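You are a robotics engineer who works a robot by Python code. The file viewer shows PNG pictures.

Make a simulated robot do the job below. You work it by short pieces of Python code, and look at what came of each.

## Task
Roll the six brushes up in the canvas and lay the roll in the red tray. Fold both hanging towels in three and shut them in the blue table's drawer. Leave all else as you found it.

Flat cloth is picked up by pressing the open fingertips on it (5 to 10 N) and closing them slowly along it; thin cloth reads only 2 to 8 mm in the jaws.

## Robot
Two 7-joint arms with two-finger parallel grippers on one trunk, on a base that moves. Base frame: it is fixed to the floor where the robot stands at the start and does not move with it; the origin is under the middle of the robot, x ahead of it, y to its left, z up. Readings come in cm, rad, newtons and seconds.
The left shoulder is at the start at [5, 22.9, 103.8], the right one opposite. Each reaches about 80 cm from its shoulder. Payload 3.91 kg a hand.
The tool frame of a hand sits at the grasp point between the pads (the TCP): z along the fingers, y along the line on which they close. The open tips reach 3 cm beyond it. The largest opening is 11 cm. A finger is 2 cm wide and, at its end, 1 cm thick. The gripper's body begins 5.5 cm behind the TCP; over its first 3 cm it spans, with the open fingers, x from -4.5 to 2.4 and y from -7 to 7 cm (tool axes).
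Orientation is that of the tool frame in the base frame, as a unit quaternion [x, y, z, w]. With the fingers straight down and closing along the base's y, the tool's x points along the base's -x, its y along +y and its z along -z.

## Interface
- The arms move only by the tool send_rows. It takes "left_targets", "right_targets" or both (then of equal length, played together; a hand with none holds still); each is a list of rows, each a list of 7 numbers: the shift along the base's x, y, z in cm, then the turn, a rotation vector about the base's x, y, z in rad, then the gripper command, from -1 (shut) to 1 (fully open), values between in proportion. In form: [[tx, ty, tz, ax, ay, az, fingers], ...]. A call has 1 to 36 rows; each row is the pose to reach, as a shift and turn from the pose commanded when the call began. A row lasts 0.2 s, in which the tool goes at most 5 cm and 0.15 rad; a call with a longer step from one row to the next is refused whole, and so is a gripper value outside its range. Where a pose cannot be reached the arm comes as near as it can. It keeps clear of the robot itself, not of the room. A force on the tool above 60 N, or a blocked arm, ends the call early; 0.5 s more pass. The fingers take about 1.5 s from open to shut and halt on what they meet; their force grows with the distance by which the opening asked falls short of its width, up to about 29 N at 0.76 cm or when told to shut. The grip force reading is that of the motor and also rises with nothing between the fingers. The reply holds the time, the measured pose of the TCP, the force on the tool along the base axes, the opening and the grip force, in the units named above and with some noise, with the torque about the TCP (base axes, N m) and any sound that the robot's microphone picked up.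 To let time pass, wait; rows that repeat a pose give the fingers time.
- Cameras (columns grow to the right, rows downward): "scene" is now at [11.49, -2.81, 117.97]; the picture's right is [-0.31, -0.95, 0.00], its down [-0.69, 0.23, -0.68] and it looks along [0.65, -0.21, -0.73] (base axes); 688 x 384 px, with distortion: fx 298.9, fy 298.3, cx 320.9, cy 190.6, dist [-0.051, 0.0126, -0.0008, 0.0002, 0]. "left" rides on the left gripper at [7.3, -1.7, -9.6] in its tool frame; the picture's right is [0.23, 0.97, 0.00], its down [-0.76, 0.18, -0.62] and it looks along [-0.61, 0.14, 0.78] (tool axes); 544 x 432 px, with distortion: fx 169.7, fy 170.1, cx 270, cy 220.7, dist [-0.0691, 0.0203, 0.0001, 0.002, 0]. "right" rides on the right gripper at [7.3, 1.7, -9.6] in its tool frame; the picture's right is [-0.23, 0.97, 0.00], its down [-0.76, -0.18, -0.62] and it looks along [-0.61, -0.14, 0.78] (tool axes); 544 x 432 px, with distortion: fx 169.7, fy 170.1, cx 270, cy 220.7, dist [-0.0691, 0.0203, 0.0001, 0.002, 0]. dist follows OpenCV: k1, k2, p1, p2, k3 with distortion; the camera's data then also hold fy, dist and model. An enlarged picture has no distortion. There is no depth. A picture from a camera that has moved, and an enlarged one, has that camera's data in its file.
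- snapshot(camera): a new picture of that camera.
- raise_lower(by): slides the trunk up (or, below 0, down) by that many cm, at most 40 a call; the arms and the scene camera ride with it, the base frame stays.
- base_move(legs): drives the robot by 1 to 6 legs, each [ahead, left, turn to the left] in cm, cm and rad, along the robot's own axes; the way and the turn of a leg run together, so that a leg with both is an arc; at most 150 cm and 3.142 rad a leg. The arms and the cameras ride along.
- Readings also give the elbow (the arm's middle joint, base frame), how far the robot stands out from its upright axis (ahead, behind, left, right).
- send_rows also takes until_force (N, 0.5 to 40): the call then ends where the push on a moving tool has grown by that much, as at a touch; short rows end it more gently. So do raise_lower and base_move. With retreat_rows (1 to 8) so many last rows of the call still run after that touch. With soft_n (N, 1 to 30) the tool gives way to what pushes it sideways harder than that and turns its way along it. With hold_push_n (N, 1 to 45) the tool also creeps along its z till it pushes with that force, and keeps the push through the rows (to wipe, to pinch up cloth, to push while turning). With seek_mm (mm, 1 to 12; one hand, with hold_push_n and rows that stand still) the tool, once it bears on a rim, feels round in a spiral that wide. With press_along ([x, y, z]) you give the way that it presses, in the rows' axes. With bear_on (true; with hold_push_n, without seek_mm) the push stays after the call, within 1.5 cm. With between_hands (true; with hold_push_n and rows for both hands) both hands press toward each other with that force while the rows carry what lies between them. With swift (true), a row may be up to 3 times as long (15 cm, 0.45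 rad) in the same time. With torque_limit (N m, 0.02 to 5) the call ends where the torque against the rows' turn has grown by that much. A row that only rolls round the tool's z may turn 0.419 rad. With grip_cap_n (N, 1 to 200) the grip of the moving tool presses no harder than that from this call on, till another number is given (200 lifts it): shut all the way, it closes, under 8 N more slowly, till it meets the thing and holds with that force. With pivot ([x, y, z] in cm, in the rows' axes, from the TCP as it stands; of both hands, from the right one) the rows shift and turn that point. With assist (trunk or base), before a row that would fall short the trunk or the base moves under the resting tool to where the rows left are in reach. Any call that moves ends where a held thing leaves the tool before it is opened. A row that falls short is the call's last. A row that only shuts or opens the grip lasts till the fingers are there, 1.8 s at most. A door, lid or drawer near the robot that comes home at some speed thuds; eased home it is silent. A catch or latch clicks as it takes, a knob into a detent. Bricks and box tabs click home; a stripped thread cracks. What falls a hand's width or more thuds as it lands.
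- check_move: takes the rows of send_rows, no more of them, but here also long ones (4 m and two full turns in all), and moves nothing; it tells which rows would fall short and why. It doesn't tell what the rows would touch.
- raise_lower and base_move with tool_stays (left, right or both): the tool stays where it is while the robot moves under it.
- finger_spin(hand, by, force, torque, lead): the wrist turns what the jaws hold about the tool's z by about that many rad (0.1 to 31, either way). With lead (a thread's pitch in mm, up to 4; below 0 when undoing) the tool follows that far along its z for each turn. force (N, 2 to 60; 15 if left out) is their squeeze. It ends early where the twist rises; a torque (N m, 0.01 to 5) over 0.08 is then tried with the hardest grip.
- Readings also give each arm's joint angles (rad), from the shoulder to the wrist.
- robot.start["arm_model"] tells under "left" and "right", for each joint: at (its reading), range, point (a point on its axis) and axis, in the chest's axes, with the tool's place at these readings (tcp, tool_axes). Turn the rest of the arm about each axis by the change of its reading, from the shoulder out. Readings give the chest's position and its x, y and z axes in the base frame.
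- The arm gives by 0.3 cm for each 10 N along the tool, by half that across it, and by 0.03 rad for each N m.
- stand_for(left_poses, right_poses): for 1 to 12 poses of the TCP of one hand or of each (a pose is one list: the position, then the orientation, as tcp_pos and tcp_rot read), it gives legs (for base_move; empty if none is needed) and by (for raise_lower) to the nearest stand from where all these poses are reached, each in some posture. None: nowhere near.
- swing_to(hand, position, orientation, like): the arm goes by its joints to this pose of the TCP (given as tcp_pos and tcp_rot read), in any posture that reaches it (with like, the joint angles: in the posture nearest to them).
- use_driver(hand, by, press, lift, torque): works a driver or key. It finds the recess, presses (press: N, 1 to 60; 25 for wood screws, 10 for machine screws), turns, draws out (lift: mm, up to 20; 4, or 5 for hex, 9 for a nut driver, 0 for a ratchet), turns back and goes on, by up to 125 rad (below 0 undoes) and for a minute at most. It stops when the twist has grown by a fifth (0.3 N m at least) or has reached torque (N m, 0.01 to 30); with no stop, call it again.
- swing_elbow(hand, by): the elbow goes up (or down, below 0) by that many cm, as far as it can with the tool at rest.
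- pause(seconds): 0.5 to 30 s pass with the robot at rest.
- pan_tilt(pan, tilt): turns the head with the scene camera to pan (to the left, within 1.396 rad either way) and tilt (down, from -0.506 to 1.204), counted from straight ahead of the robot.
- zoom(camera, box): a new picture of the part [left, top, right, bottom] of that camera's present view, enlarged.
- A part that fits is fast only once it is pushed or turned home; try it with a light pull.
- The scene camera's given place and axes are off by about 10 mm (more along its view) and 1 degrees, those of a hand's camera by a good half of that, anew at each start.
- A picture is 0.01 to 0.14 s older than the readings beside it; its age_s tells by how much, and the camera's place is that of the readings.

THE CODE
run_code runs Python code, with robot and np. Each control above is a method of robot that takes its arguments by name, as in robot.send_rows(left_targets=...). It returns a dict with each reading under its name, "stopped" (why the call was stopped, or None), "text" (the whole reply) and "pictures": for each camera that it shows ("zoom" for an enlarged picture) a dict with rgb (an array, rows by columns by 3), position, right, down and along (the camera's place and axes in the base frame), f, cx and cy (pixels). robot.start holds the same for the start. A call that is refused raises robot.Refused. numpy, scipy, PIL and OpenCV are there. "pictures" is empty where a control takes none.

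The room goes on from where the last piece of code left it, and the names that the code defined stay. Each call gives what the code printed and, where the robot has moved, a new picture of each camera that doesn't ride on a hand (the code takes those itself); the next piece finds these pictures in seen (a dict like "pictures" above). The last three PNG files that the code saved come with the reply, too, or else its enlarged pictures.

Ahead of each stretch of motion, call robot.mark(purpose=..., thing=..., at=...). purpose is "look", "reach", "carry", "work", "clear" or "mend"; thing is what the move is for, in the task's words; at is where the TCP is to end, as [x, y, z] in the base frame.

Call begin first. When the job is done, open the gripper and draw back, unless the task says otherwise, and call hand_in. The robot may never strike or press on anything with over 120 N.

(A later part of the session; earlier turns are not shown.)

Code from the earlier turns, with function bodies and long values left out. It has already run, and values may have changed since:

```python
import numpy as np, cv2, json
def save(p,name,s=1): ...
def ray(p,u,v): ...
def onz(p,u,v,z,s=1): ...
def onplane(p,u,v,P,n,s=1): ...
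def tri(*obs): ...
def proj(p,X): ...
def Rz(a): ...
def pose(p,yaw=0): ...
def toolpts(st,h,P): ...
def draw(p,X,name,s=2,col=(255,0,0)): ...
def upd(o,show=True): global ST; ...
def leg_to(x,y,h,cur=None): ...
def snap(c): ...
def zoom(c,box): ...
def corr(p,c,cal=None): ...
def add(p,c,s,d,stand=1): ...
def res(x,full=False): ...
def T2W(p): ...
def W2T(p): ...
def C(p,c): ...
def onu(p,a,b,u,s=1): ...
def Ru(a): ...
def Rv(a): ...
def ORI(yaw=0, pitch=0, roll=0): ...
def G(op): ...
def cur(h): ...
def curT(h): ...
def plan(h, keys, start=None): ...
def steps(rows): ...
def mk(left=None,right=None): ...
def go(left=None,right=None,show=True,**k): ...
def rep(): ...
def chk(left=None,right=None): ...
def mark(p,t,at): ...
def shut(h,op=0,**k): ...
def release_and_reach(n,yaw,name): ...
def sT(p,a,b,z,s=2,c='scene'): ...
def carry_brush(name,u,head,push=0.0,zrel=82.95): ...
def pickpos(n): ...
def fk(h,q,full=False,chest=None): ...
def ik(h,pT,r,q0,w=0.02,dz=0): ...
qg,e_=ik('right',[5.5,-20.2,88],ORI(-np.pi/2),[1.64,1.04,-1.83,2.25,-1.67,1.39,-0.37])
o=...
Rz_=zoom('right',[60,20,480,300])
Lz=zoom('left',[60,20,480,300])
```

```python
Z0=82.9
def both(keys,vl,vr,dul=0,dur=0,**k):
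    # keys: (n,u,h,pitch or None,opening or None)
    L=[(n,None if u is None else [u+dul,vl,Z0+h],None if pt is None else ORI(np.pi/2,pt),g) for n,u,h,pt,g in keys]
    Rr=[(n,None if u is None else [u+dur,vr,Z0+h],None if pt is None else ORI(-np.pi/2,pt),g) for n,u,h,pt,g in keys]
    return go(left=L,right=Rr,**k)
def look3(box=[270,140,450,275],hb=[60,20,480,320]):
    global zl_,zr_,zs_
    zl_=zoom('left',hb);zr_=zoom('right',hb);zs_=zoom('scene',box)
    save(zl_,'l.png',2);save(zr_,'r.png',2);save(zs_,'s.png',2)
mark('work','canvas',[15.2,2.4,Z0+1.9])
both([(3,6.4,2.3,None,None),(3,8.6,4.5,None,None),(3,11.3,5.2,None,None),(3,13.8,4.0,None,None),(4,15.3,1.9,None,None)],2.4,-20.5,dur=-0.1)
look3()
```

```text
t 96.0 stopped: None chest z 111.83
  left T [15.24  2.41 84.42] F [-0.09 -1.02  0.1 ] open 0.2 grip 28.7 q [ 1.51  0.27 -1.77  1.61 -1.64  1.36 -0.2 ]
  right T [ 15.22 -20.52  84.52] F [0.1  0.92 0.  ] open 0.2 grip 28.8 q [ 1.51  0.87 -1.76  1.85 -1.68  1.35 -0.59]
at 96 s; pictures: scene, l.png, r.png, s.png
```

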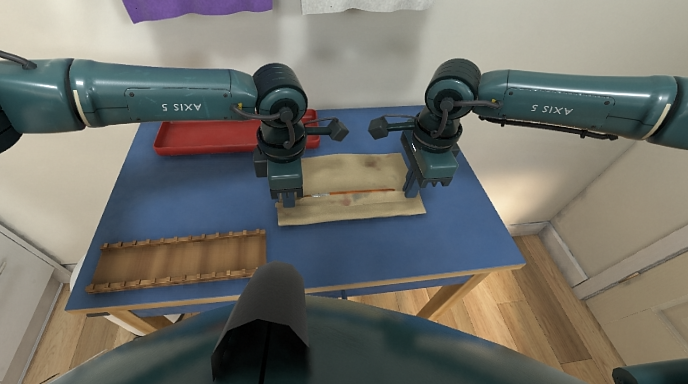

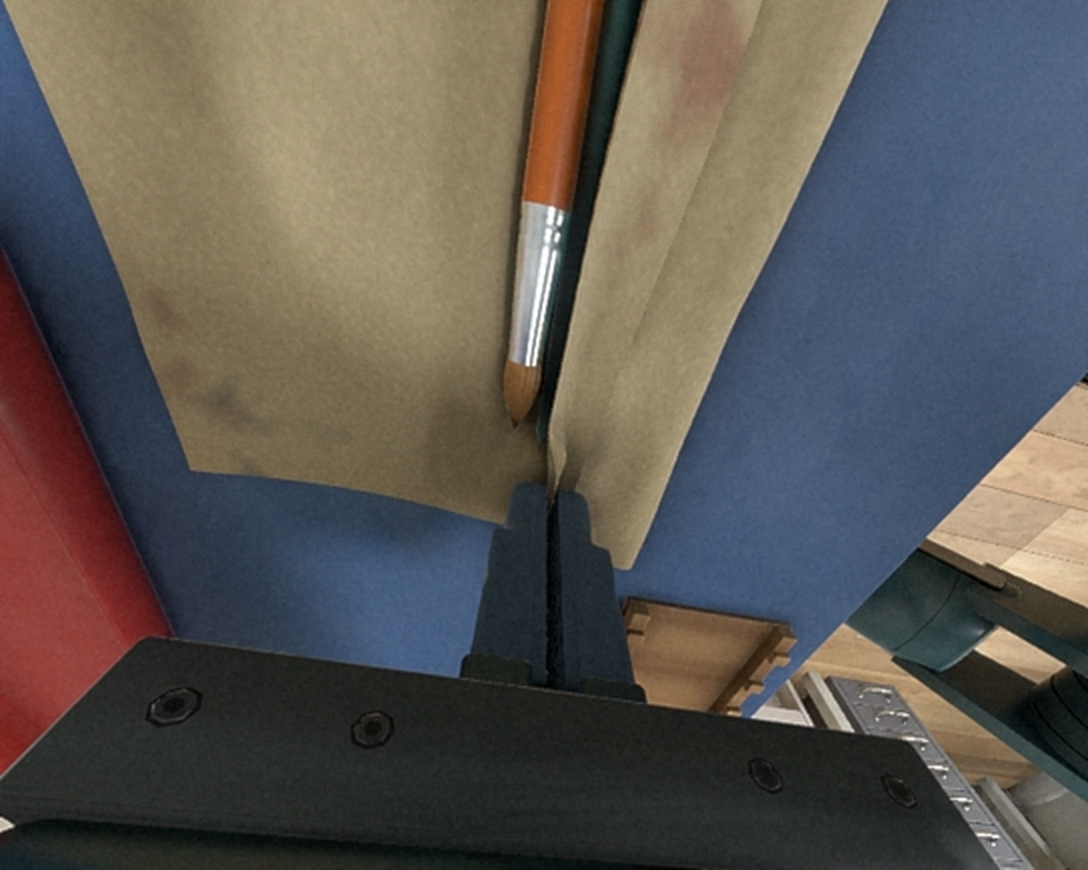

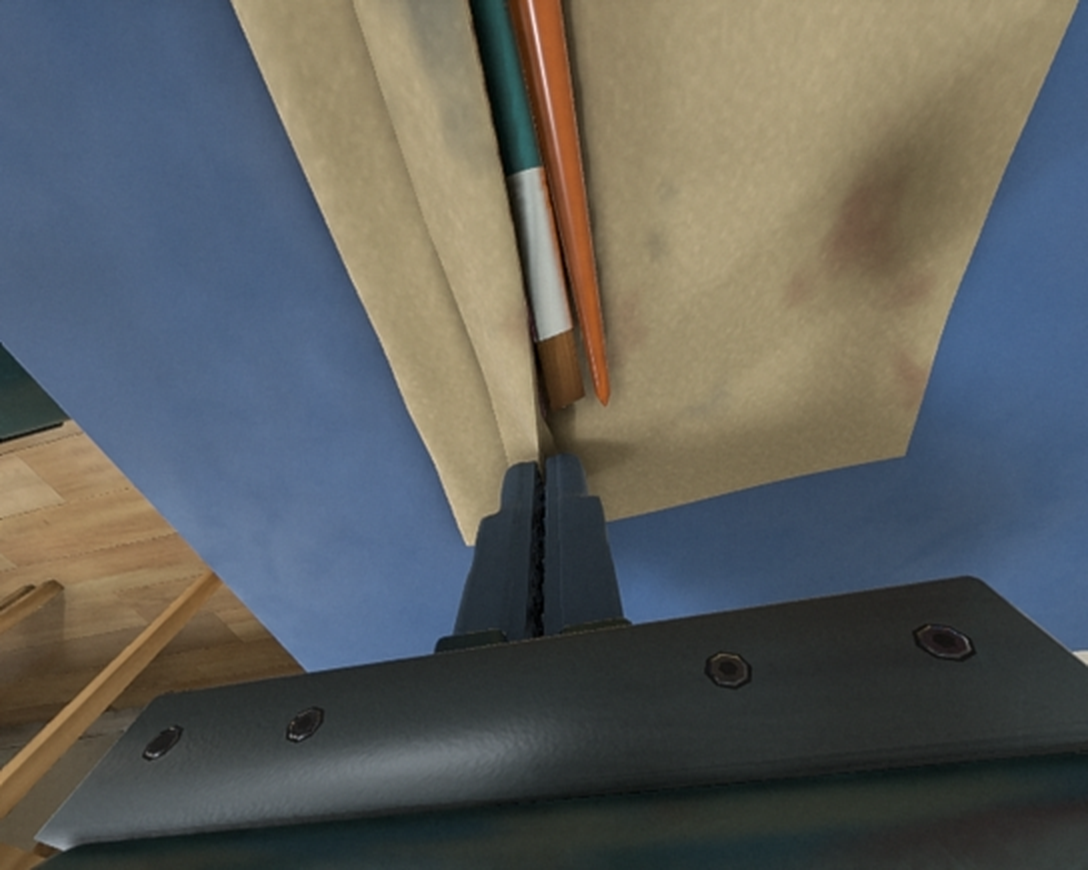

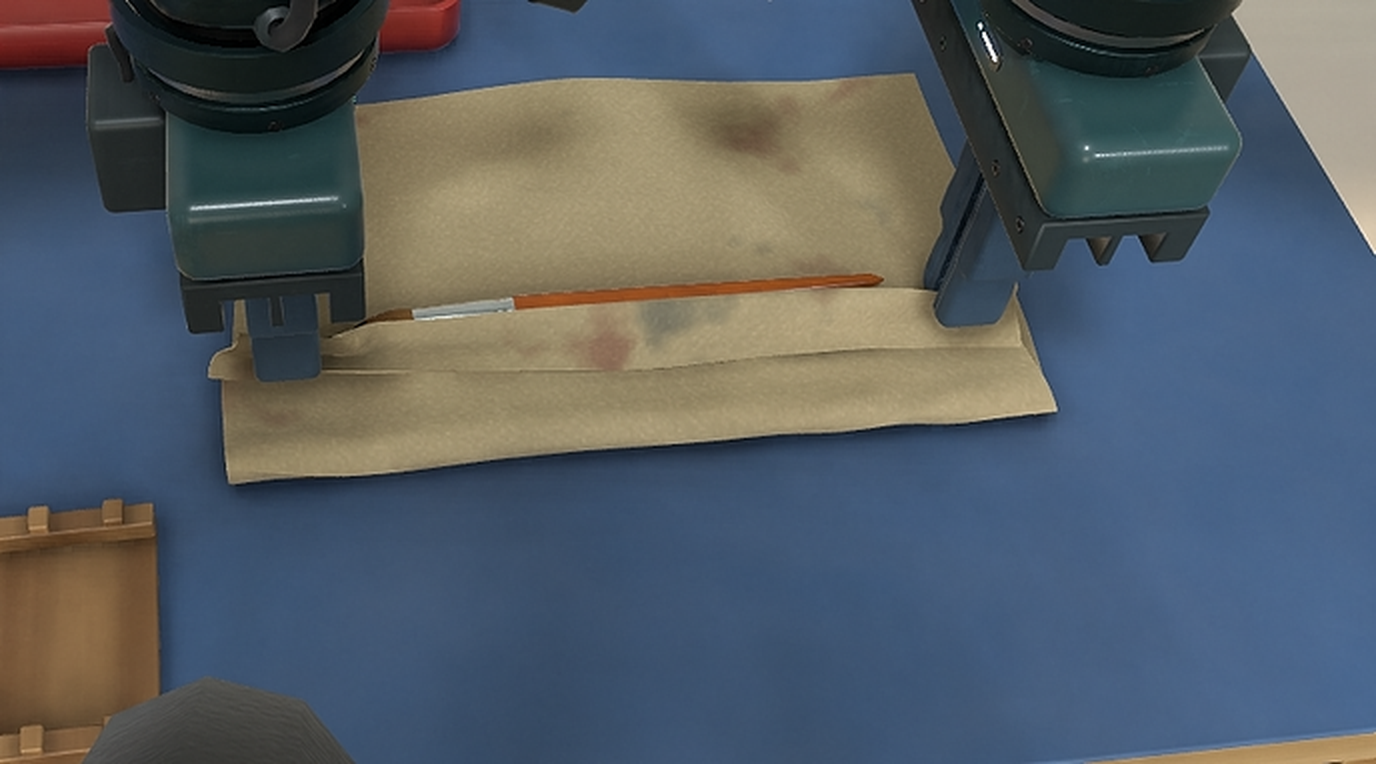

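```python
mark('clear','canvas',[16.6,2.4,Z0+6])
both([(4,16.6,1.9,None,3.0),(4,16.8,6,None,3.6)],2.4,-20.5,dur=-0.1)
look3()
```

```text
t 98.1 stopped: None chest z 111.83
  left T [16.87  2.4  88.95] F [-0.02  0.2  -0.3 ] open 3.63 grip 0.2 q [ 1.58  0.26 -1.71  1.57 -1.56  1.44 -0.25]
  right T [ 16.64 -20.53  88.95] F [ 0.28  0.23 -0.4 ] open 3.58 grip 0.0 q [ 1.58  0.86 -1.7   1.82 -1.6   1.44 -0.63]
at 98 s; pictures: scene, l.png, r.png, s.png
```

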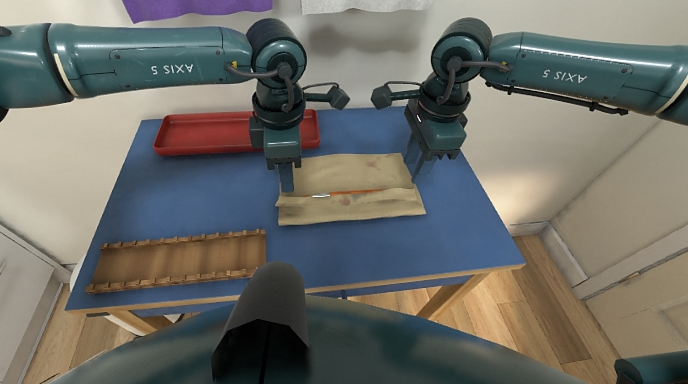

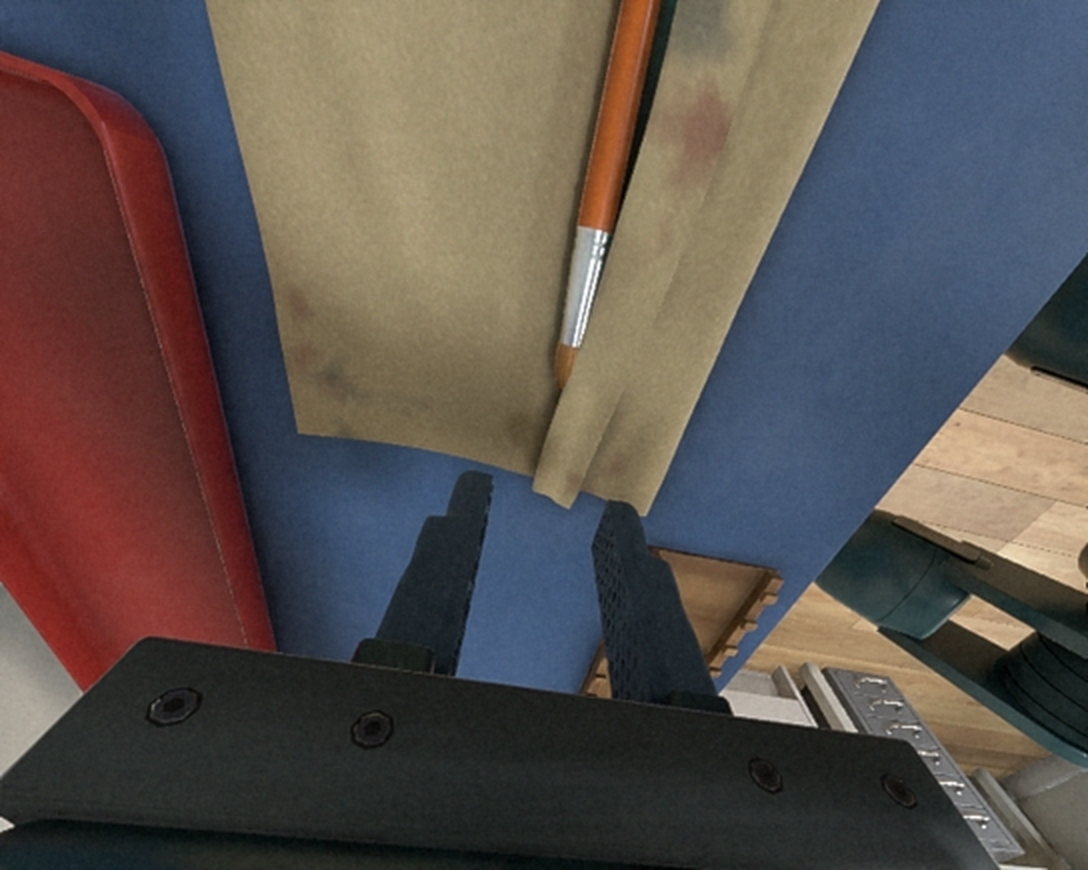

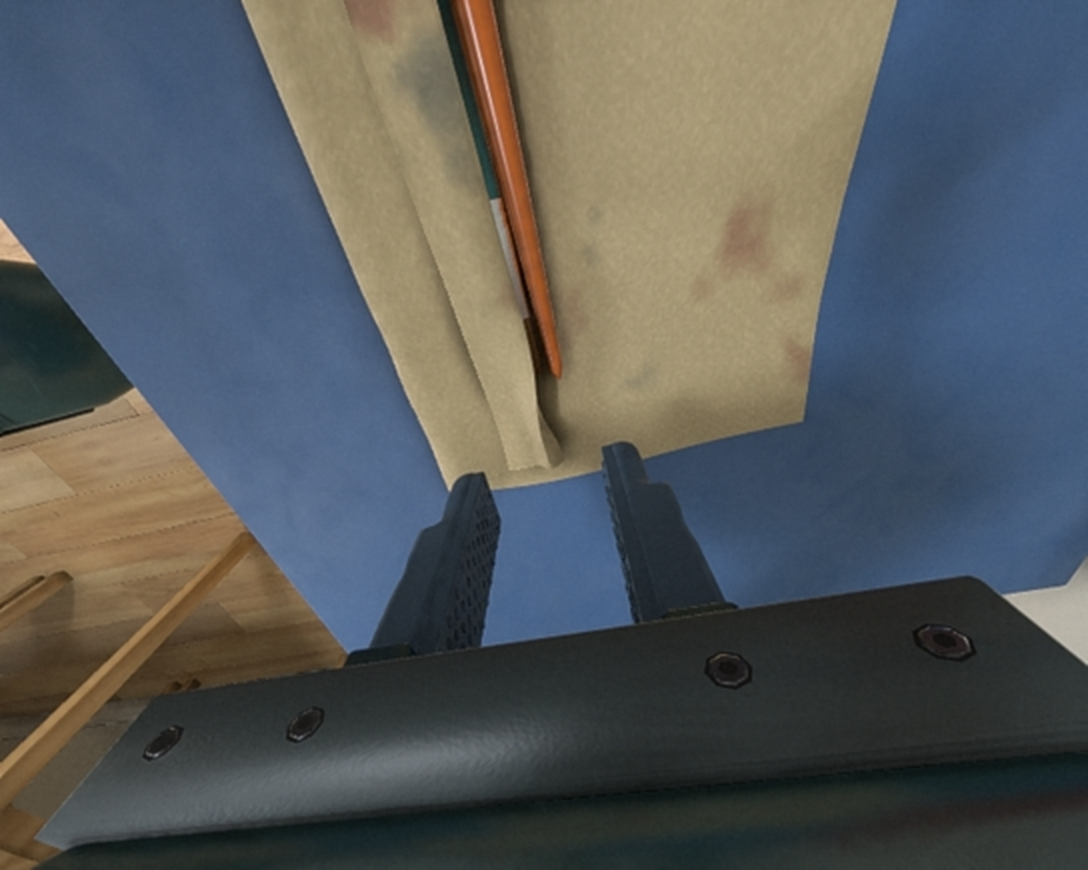

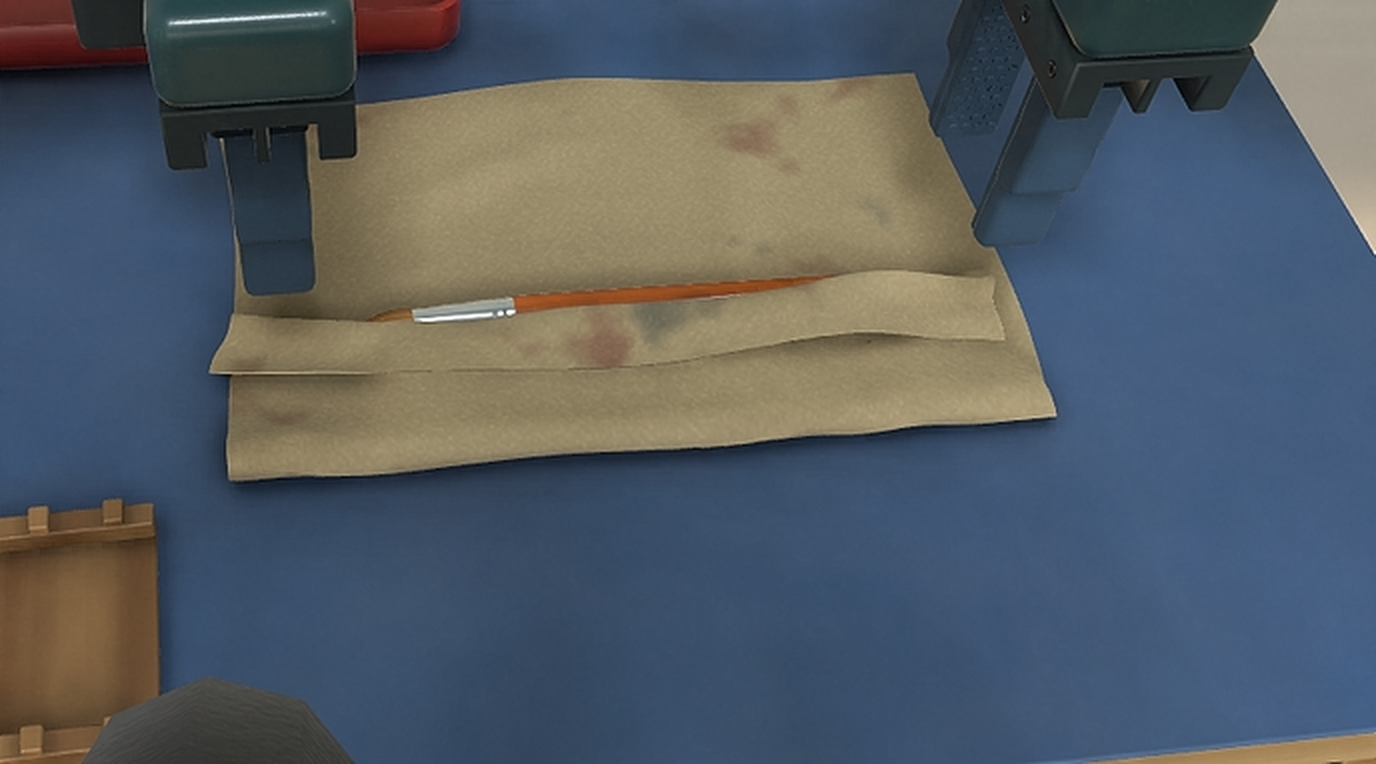

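```python
def T3(*o): 
    X_,e_=tri(*[(C(p,c),a,b,2) for p,c,a,b in o]);return W2T(X_),e_[0]
print('hem L corner',T3((zs_,'scene',209,373),(zl_,'left',570,509)))
print('crest L',T3((zs_,'scene',232,313),(zl_,'left',532,489)))
print('fold L',T3((zs_,'scene',229,481),(zl_,'left',648,515)))
print('hem R corner',T3((zs_,'scene',1004,340),(zr_,'right',508,470)))
print('crest R',T3((zs_,'scene',995,277),(zr_,'right',563,462)))
print('far R',T3((zs_,'scene',915,73),(zr_,'right',804,421)))
print('ferrule',T3((zs_,'scene',514,305),(zl_,'left',596,229)))
print('red spot',T3((zs_,'scene',606,350),(zl_,'left',700,132)))
save(zoom('scene',[365,175,435,220]),'a.png',2);save(zoom('scene',[268,185,338,230]),'b.png',2);save(zoom('right',[220,150,320,260]),'c.png',2)
```

```text
hem L corner (array([15.12,  4.94, 80.89]), 0.06)
crest L (array([17.13,  4.09, 81.35]), 0.04)
fold L (array([11.23,  4.51, 80.51]), 0.14)
hem R corner (array([ 14.38, -21.9 ,  80.21]), 0.15)
crest R (array([ 16.92, -22.19,  80.39]), 0.01)
far R (array([ 27.44, -22.64,  80.09]), 0.16)
ferrule (array([16.98, -5.24, 80.81]), 0.08)
red spot (array([14.73, -7.98, 80.9 ]), 0.09)
at 98 s; pictures: a.png, b.png, c.png
```

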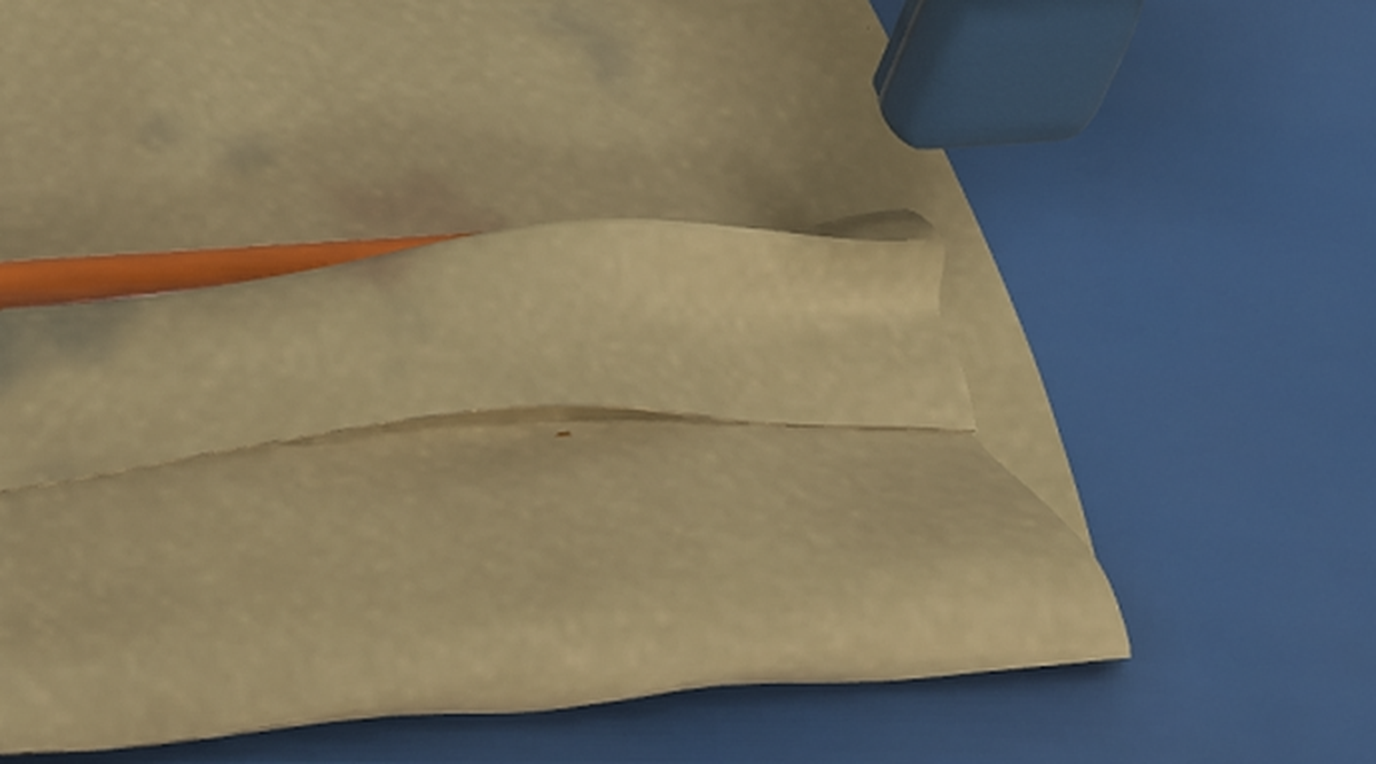

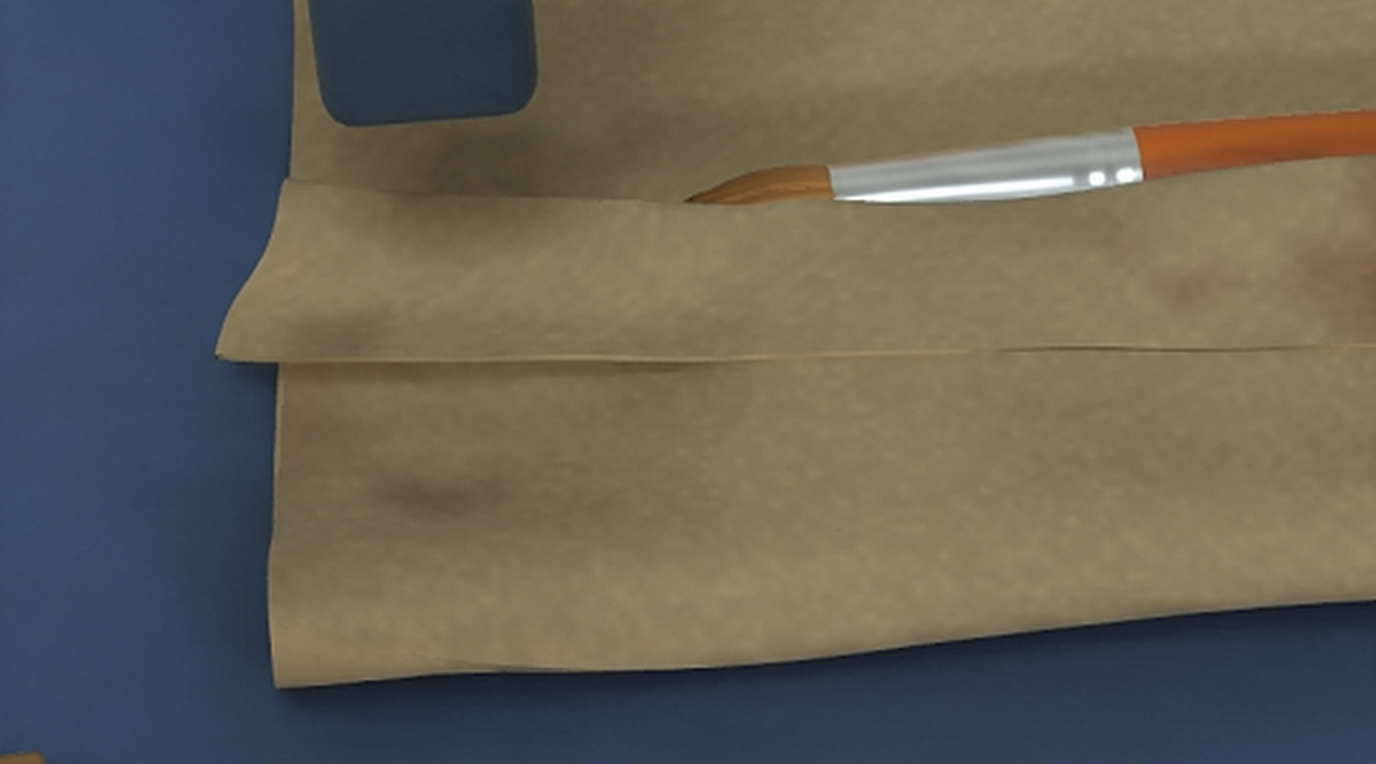

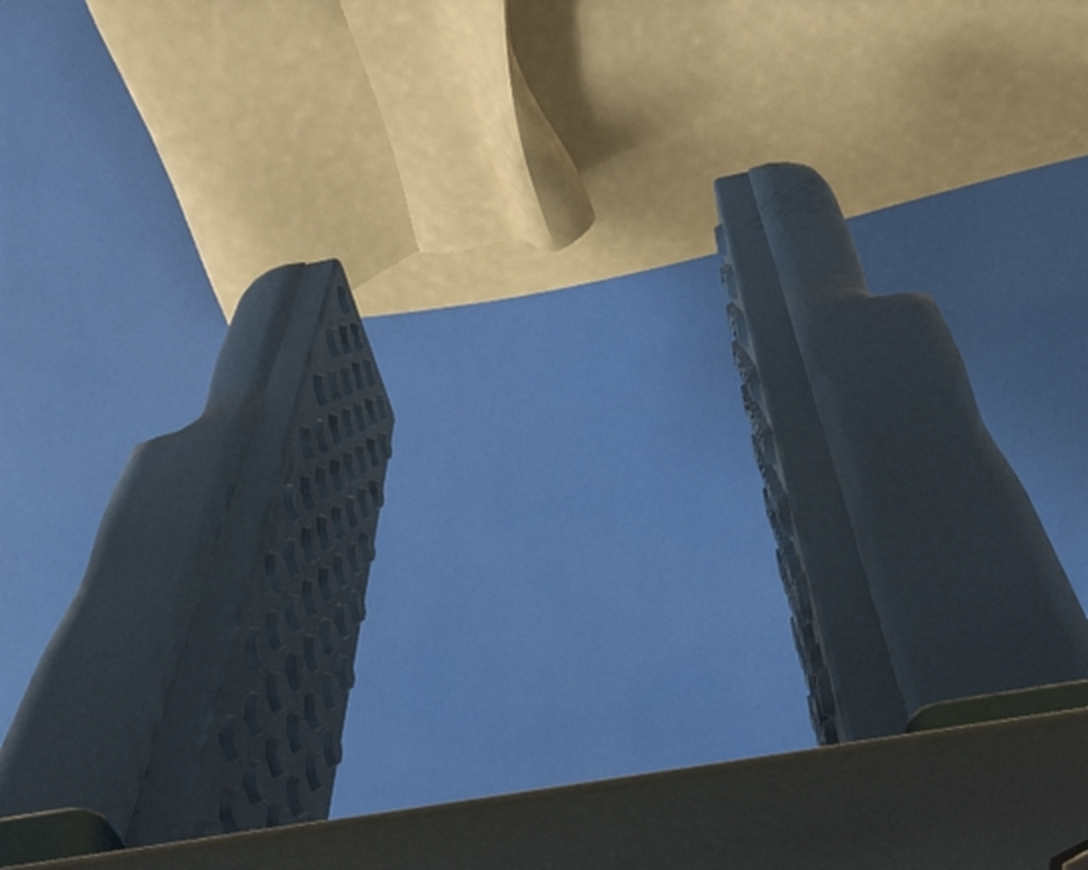

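```python
print('orange tail',sT(zr_,557,377,80,2,'right'),'orange head',sT(zl_,565,365,80.2,2,'left'))
print('crest',[sT(zs_,a,b,81.0)[:2] for a,b in [(480,321),(560,308),(660,300),(740,295)]],'fold',[sT(zs_,a,b,80.2)[:2] for a,b in [(480,464),(700,448),(900,428)]])
VR=-9.2
Lk=[(13,[16.0,VR,Z0+3.2],ORI(np.pi),8.0),(2,[16.0,VR,Z0+2.2],None,None)]
Rk=[(10,[17,-38,89],ORI(-0.5,0,0.3),None),(5,[17,-39,89],ORI(0,0,0.45),None)]
chk(left=Lk,right=Rk)
```

```text
orange tail [ 17.4  -18.69  80.  ] orange head [16.9  -0.91 80.2 ]
crest [array([16.26, -4.08]), array([16.55, -6.81]), array([ 16.56, -10.22]), array([ 16.52, -12.96])] fold [array([11.19, -3.49]), array([ 11.09, -10.57]), array([ 11.21, -17.21])]
left_targets 15 (np.float64(1.36), np.float64(0.121))
right_targets 15 (np.float64(2.52), np.float64(0.111))
every row is in reach
at 98 s; pictures: scene
```

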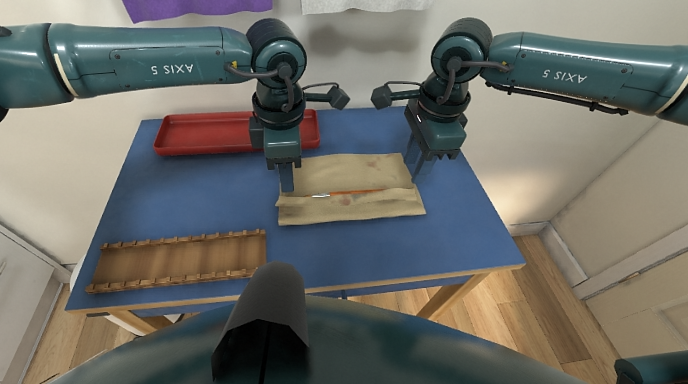

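```python
Lk=[(13,[16.4,VR,Z0+3.2],ORI(np.pi),8.0),(2,[16.4,VR,Z0+2.0],None,None)]
mark('reach','canvas',[16.4,VR,Z0+1.3])
go(left=Lk,right=Rk,show=False)
go(left=[(8,[16.4,VR,Z0+0.5],None,None)],until_force=2.5)
look3(hb=[100,20,440,290])
```

```text
t 104.2 stopped: stopped in row 7 (left hand): the force on the tool changed by as much as was asked; the commanded pose now lies on the row's line, as far along as the tool got chest z 111.65
  left T [16.44 -9.18 83.99] F [0.09 0.11 0.6 ] open 8.03 grip 0.0 q [ 1.49 -0.12 -1.76  1.18 -1.58  1.37  1.32]
  right T [ 17.05 -38.97  88.93] F [ 0.1   0.01 -0.3 ] open 3.58 grip 0.0 q [ 0.97  1.19 -0.93  1.41 -1.36  1.55 -3.01]
at 104 s; pictures: scene, l.png, r.png, s.png
```

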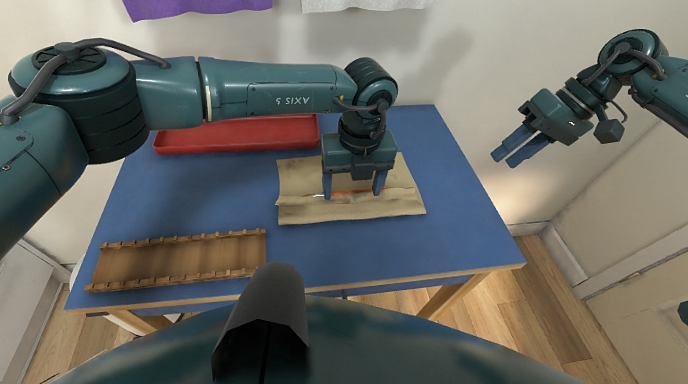

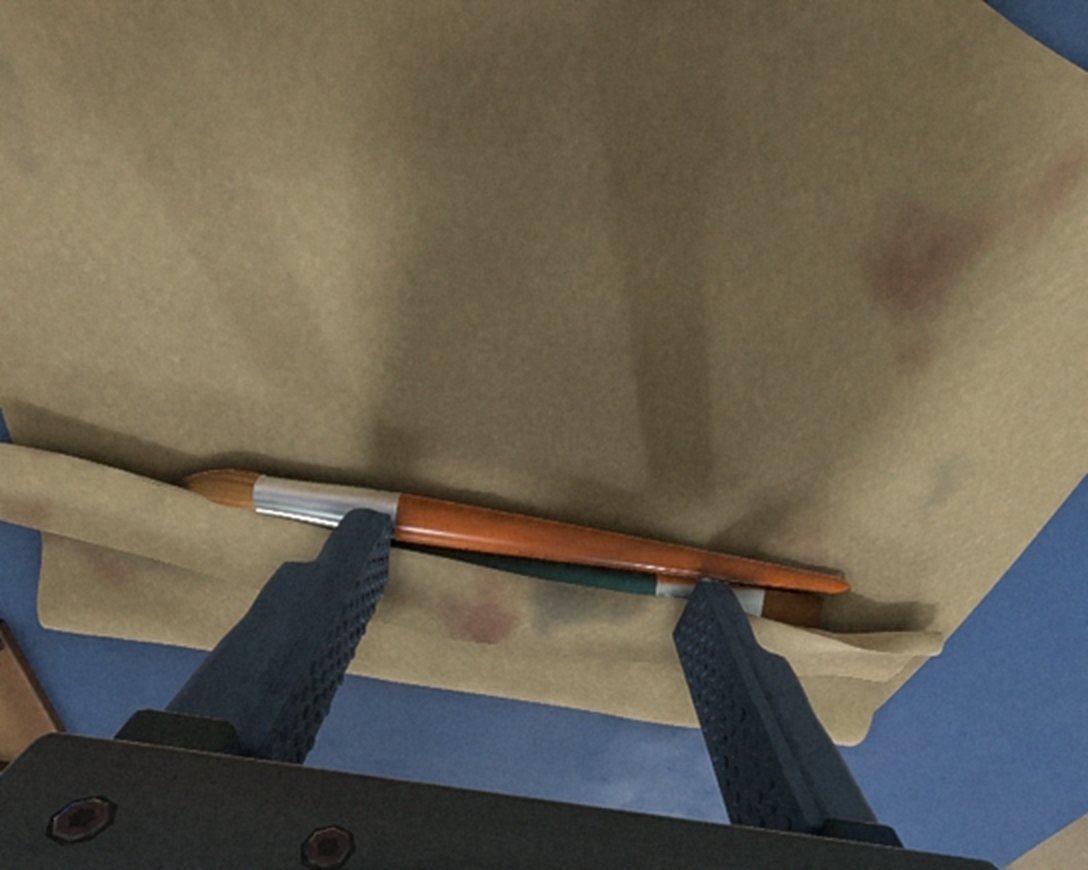

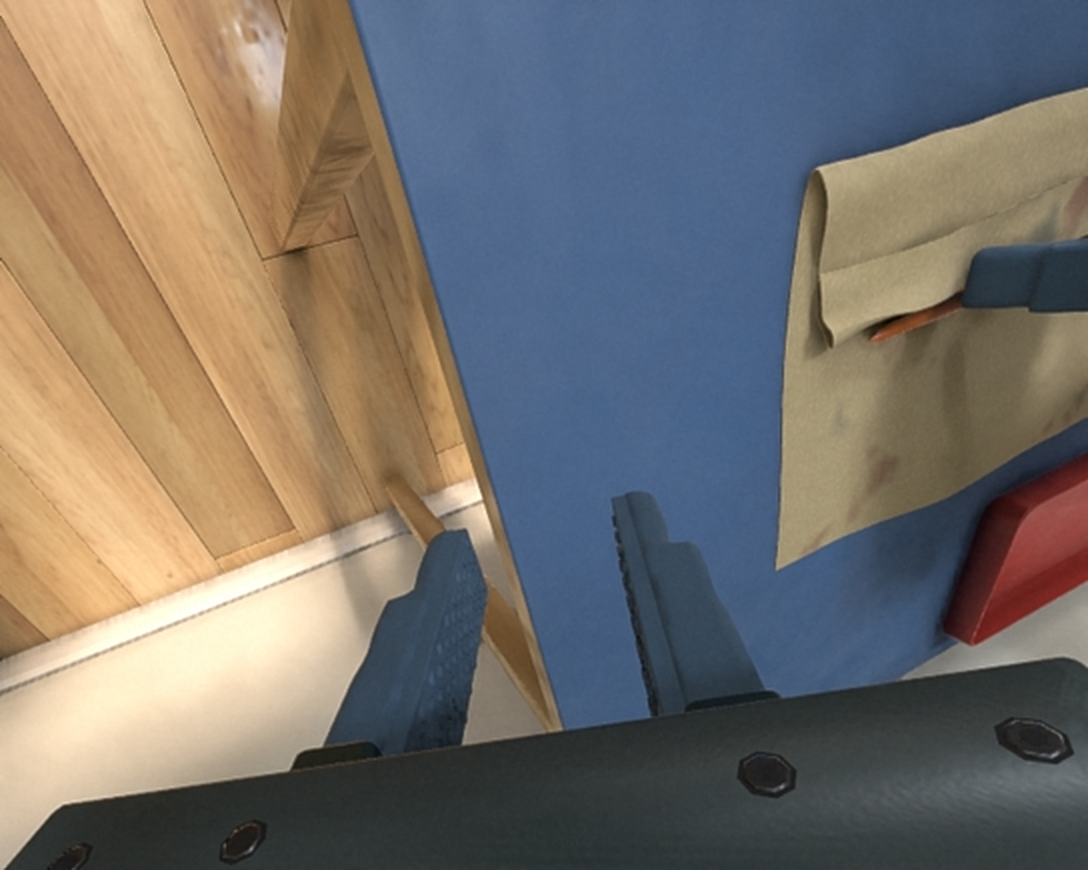

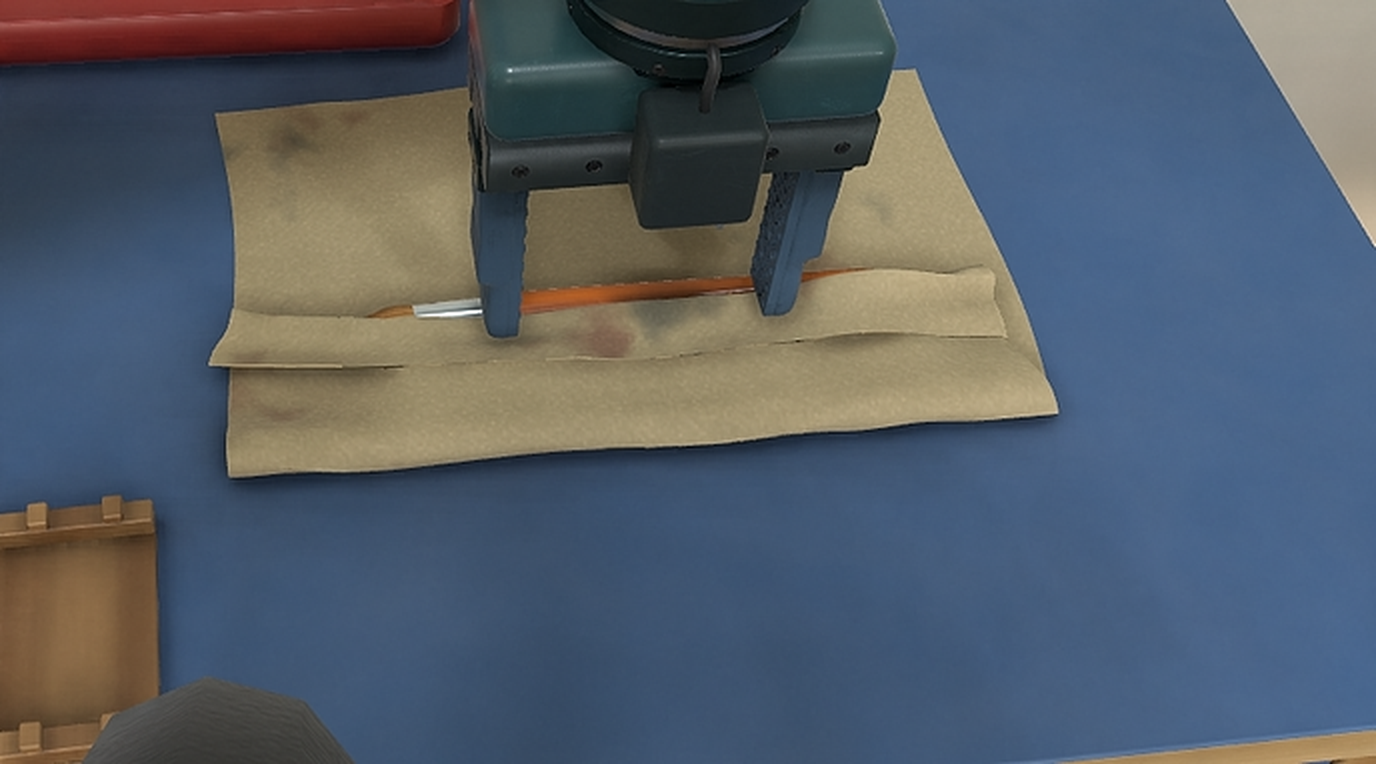

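```python
mark('work','canvas',[19.0,VR,Z0+1.1])
c=curT('left')
go(left=[(3,None,None,None),(9,[19.0,VR,c[2]],None,None)],hold_push_n=4)
look3(hb=[100,20,440,290])
```

```text
t 106.8 stopped: None chest z 111.65
  left T [18.96 -9.21 83.94] F [-0.19 -0.12  4.6 ] open 8.03 grip 0.2 q [ 1.48 -0.15 -1.75  1.04 -1.57  1.38  1.22]
  right T [ 17.04 -38.97  88.95] F [-0.11  0.09 -0.1 ] open 3.58 grip 0.1 q [ 0.97  1.19 -0.93  1.41 -1.36  1.55 -3.01]
at 108 s; pictures: scene, l.png, r.png, s.png
```

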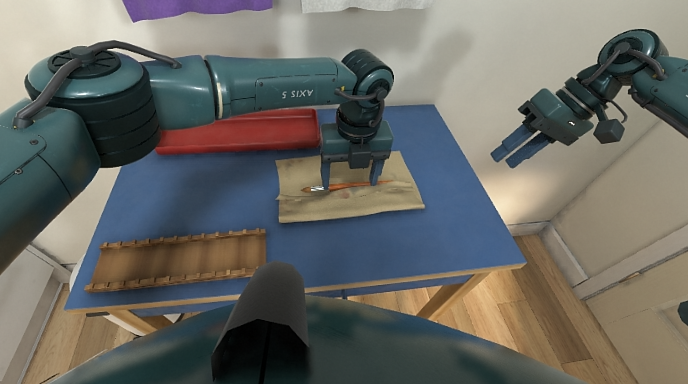

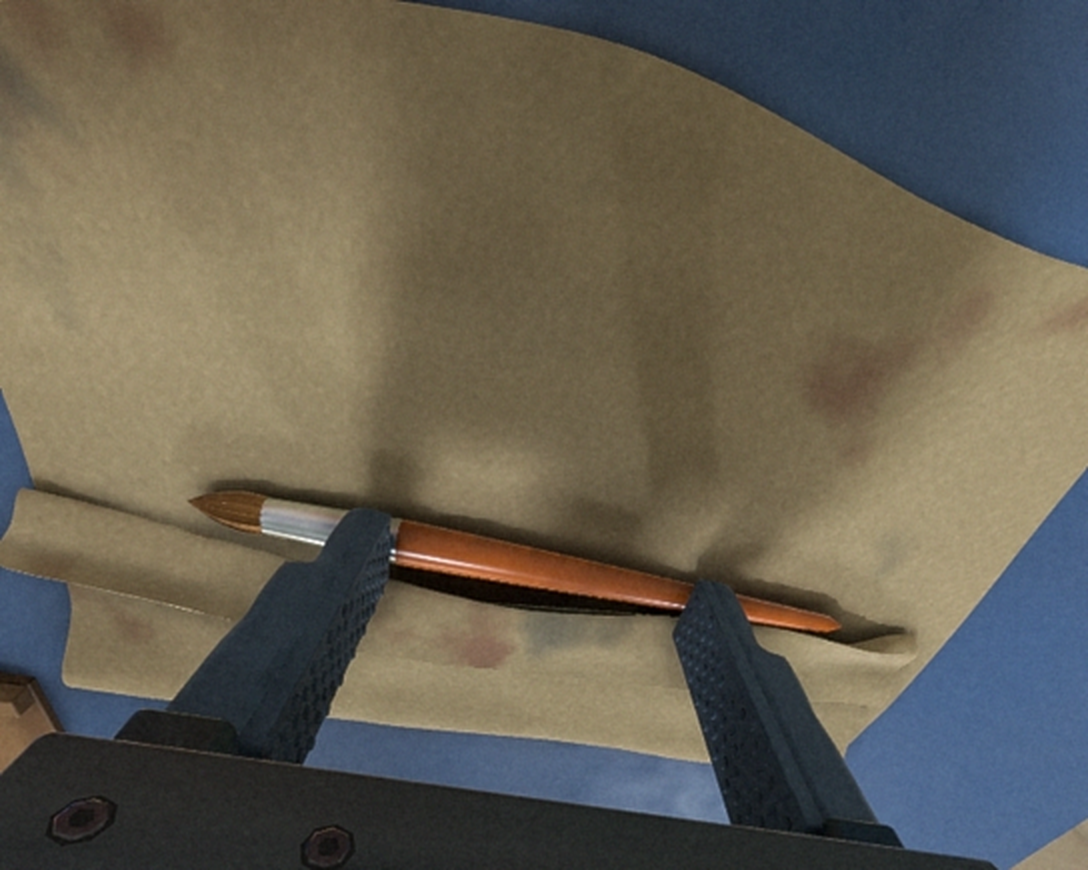

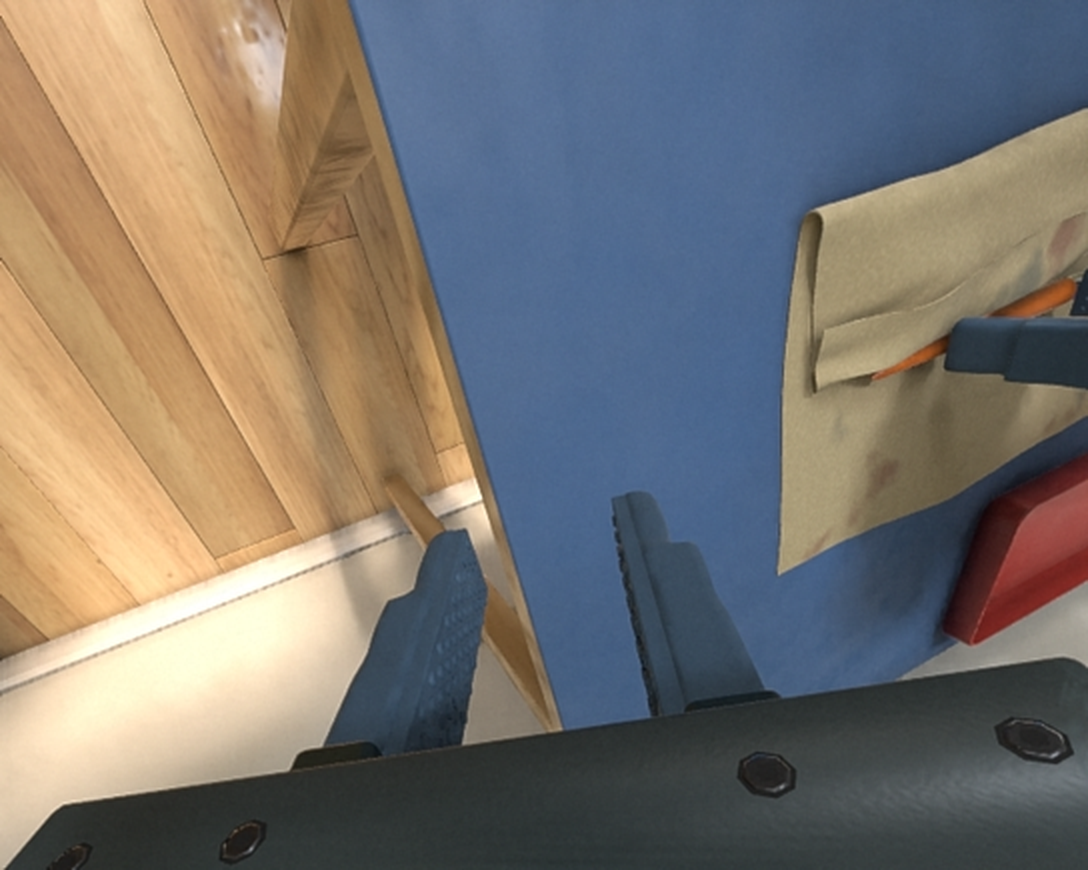

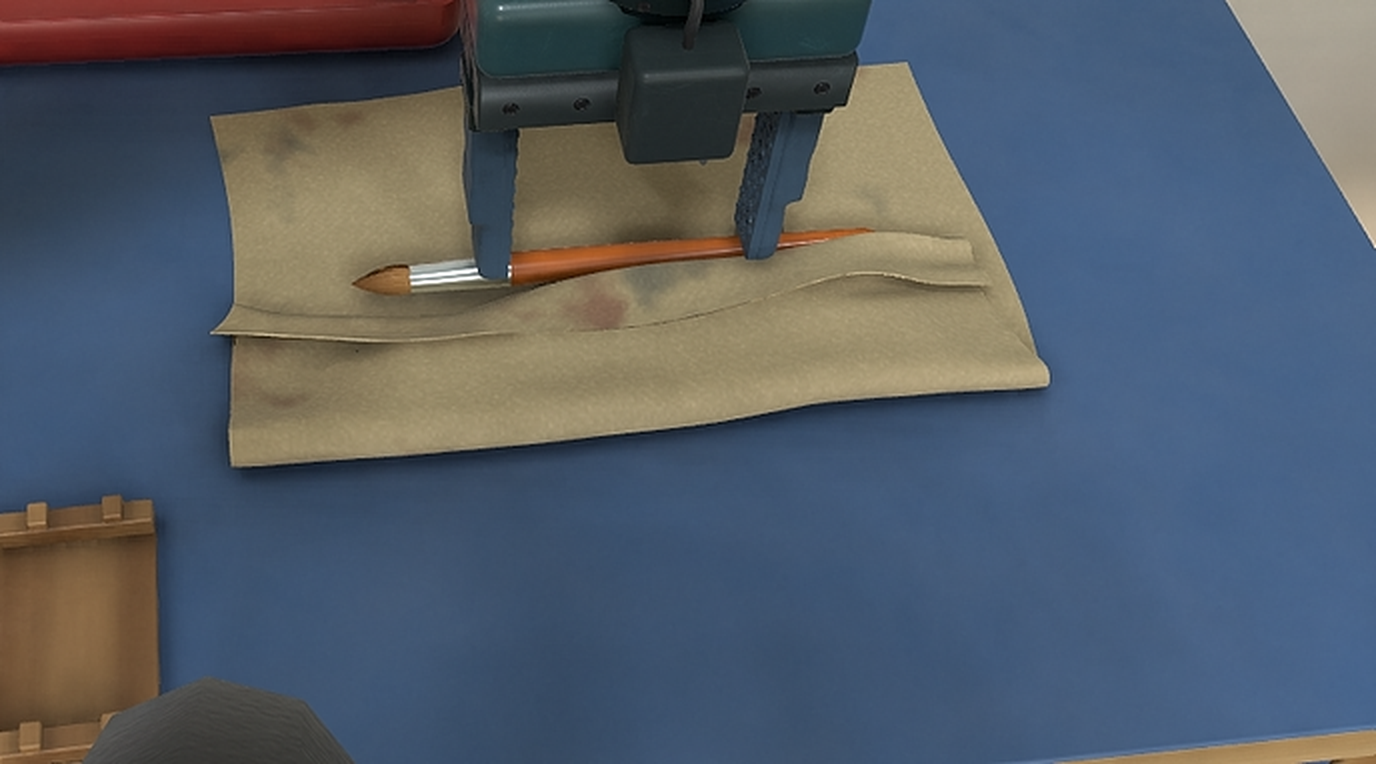

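```python
print('orange',sT(zs_,353,284,80.2),sT(zs_,872,231,80.0),'fold',[sT(zs_,a,b,80.2)[:2] for a,b in [(232,466),(480,449),(700,424),(850,401),(1046,386)]])
mark('mend','orange brush',[18.6,VR,Z0+0.3])
go(left=[(2,[19.5,VR,Z0+1.7],None,None),(2,[20.7,VR,Z0+1.4],None,None),(2,[20.9,VR,Z0+0.3],None,None),(6,[18.6,VR,Z0+0.3],None,None)])
look3(hb=[100,20,440,290])
```

```text
orange [18.71 -0.02 80.2 ] [ 19.54 -18.57  80.  ] fold [array([11.75,  4.29]), array([11.61, -3.53]), array([ 11.86, -10.7 ]), array([ 12.27, -15.79]), array([ 12.23, -22.43])]
t 110.7 stopped: None chest z 111.65
  left T [18.64 -9.18 82.99] F [ 0.29  0.13 -0.1 ] open 8.03 grip 0.1 q [ 1.46 -0.15 -1.76  1.05 -1.58  1.36  1.23]
  right T [ 17.06 -38.97  88.93] F [-0.11  0.09 -0.1 ] open 3.58 grip 0.1 q [ 0.97  1.19 -0.93  1.41 -1.36  1.55 -3.01]
at 111 s; pictures: scene, l.png, r.png, s.png
```

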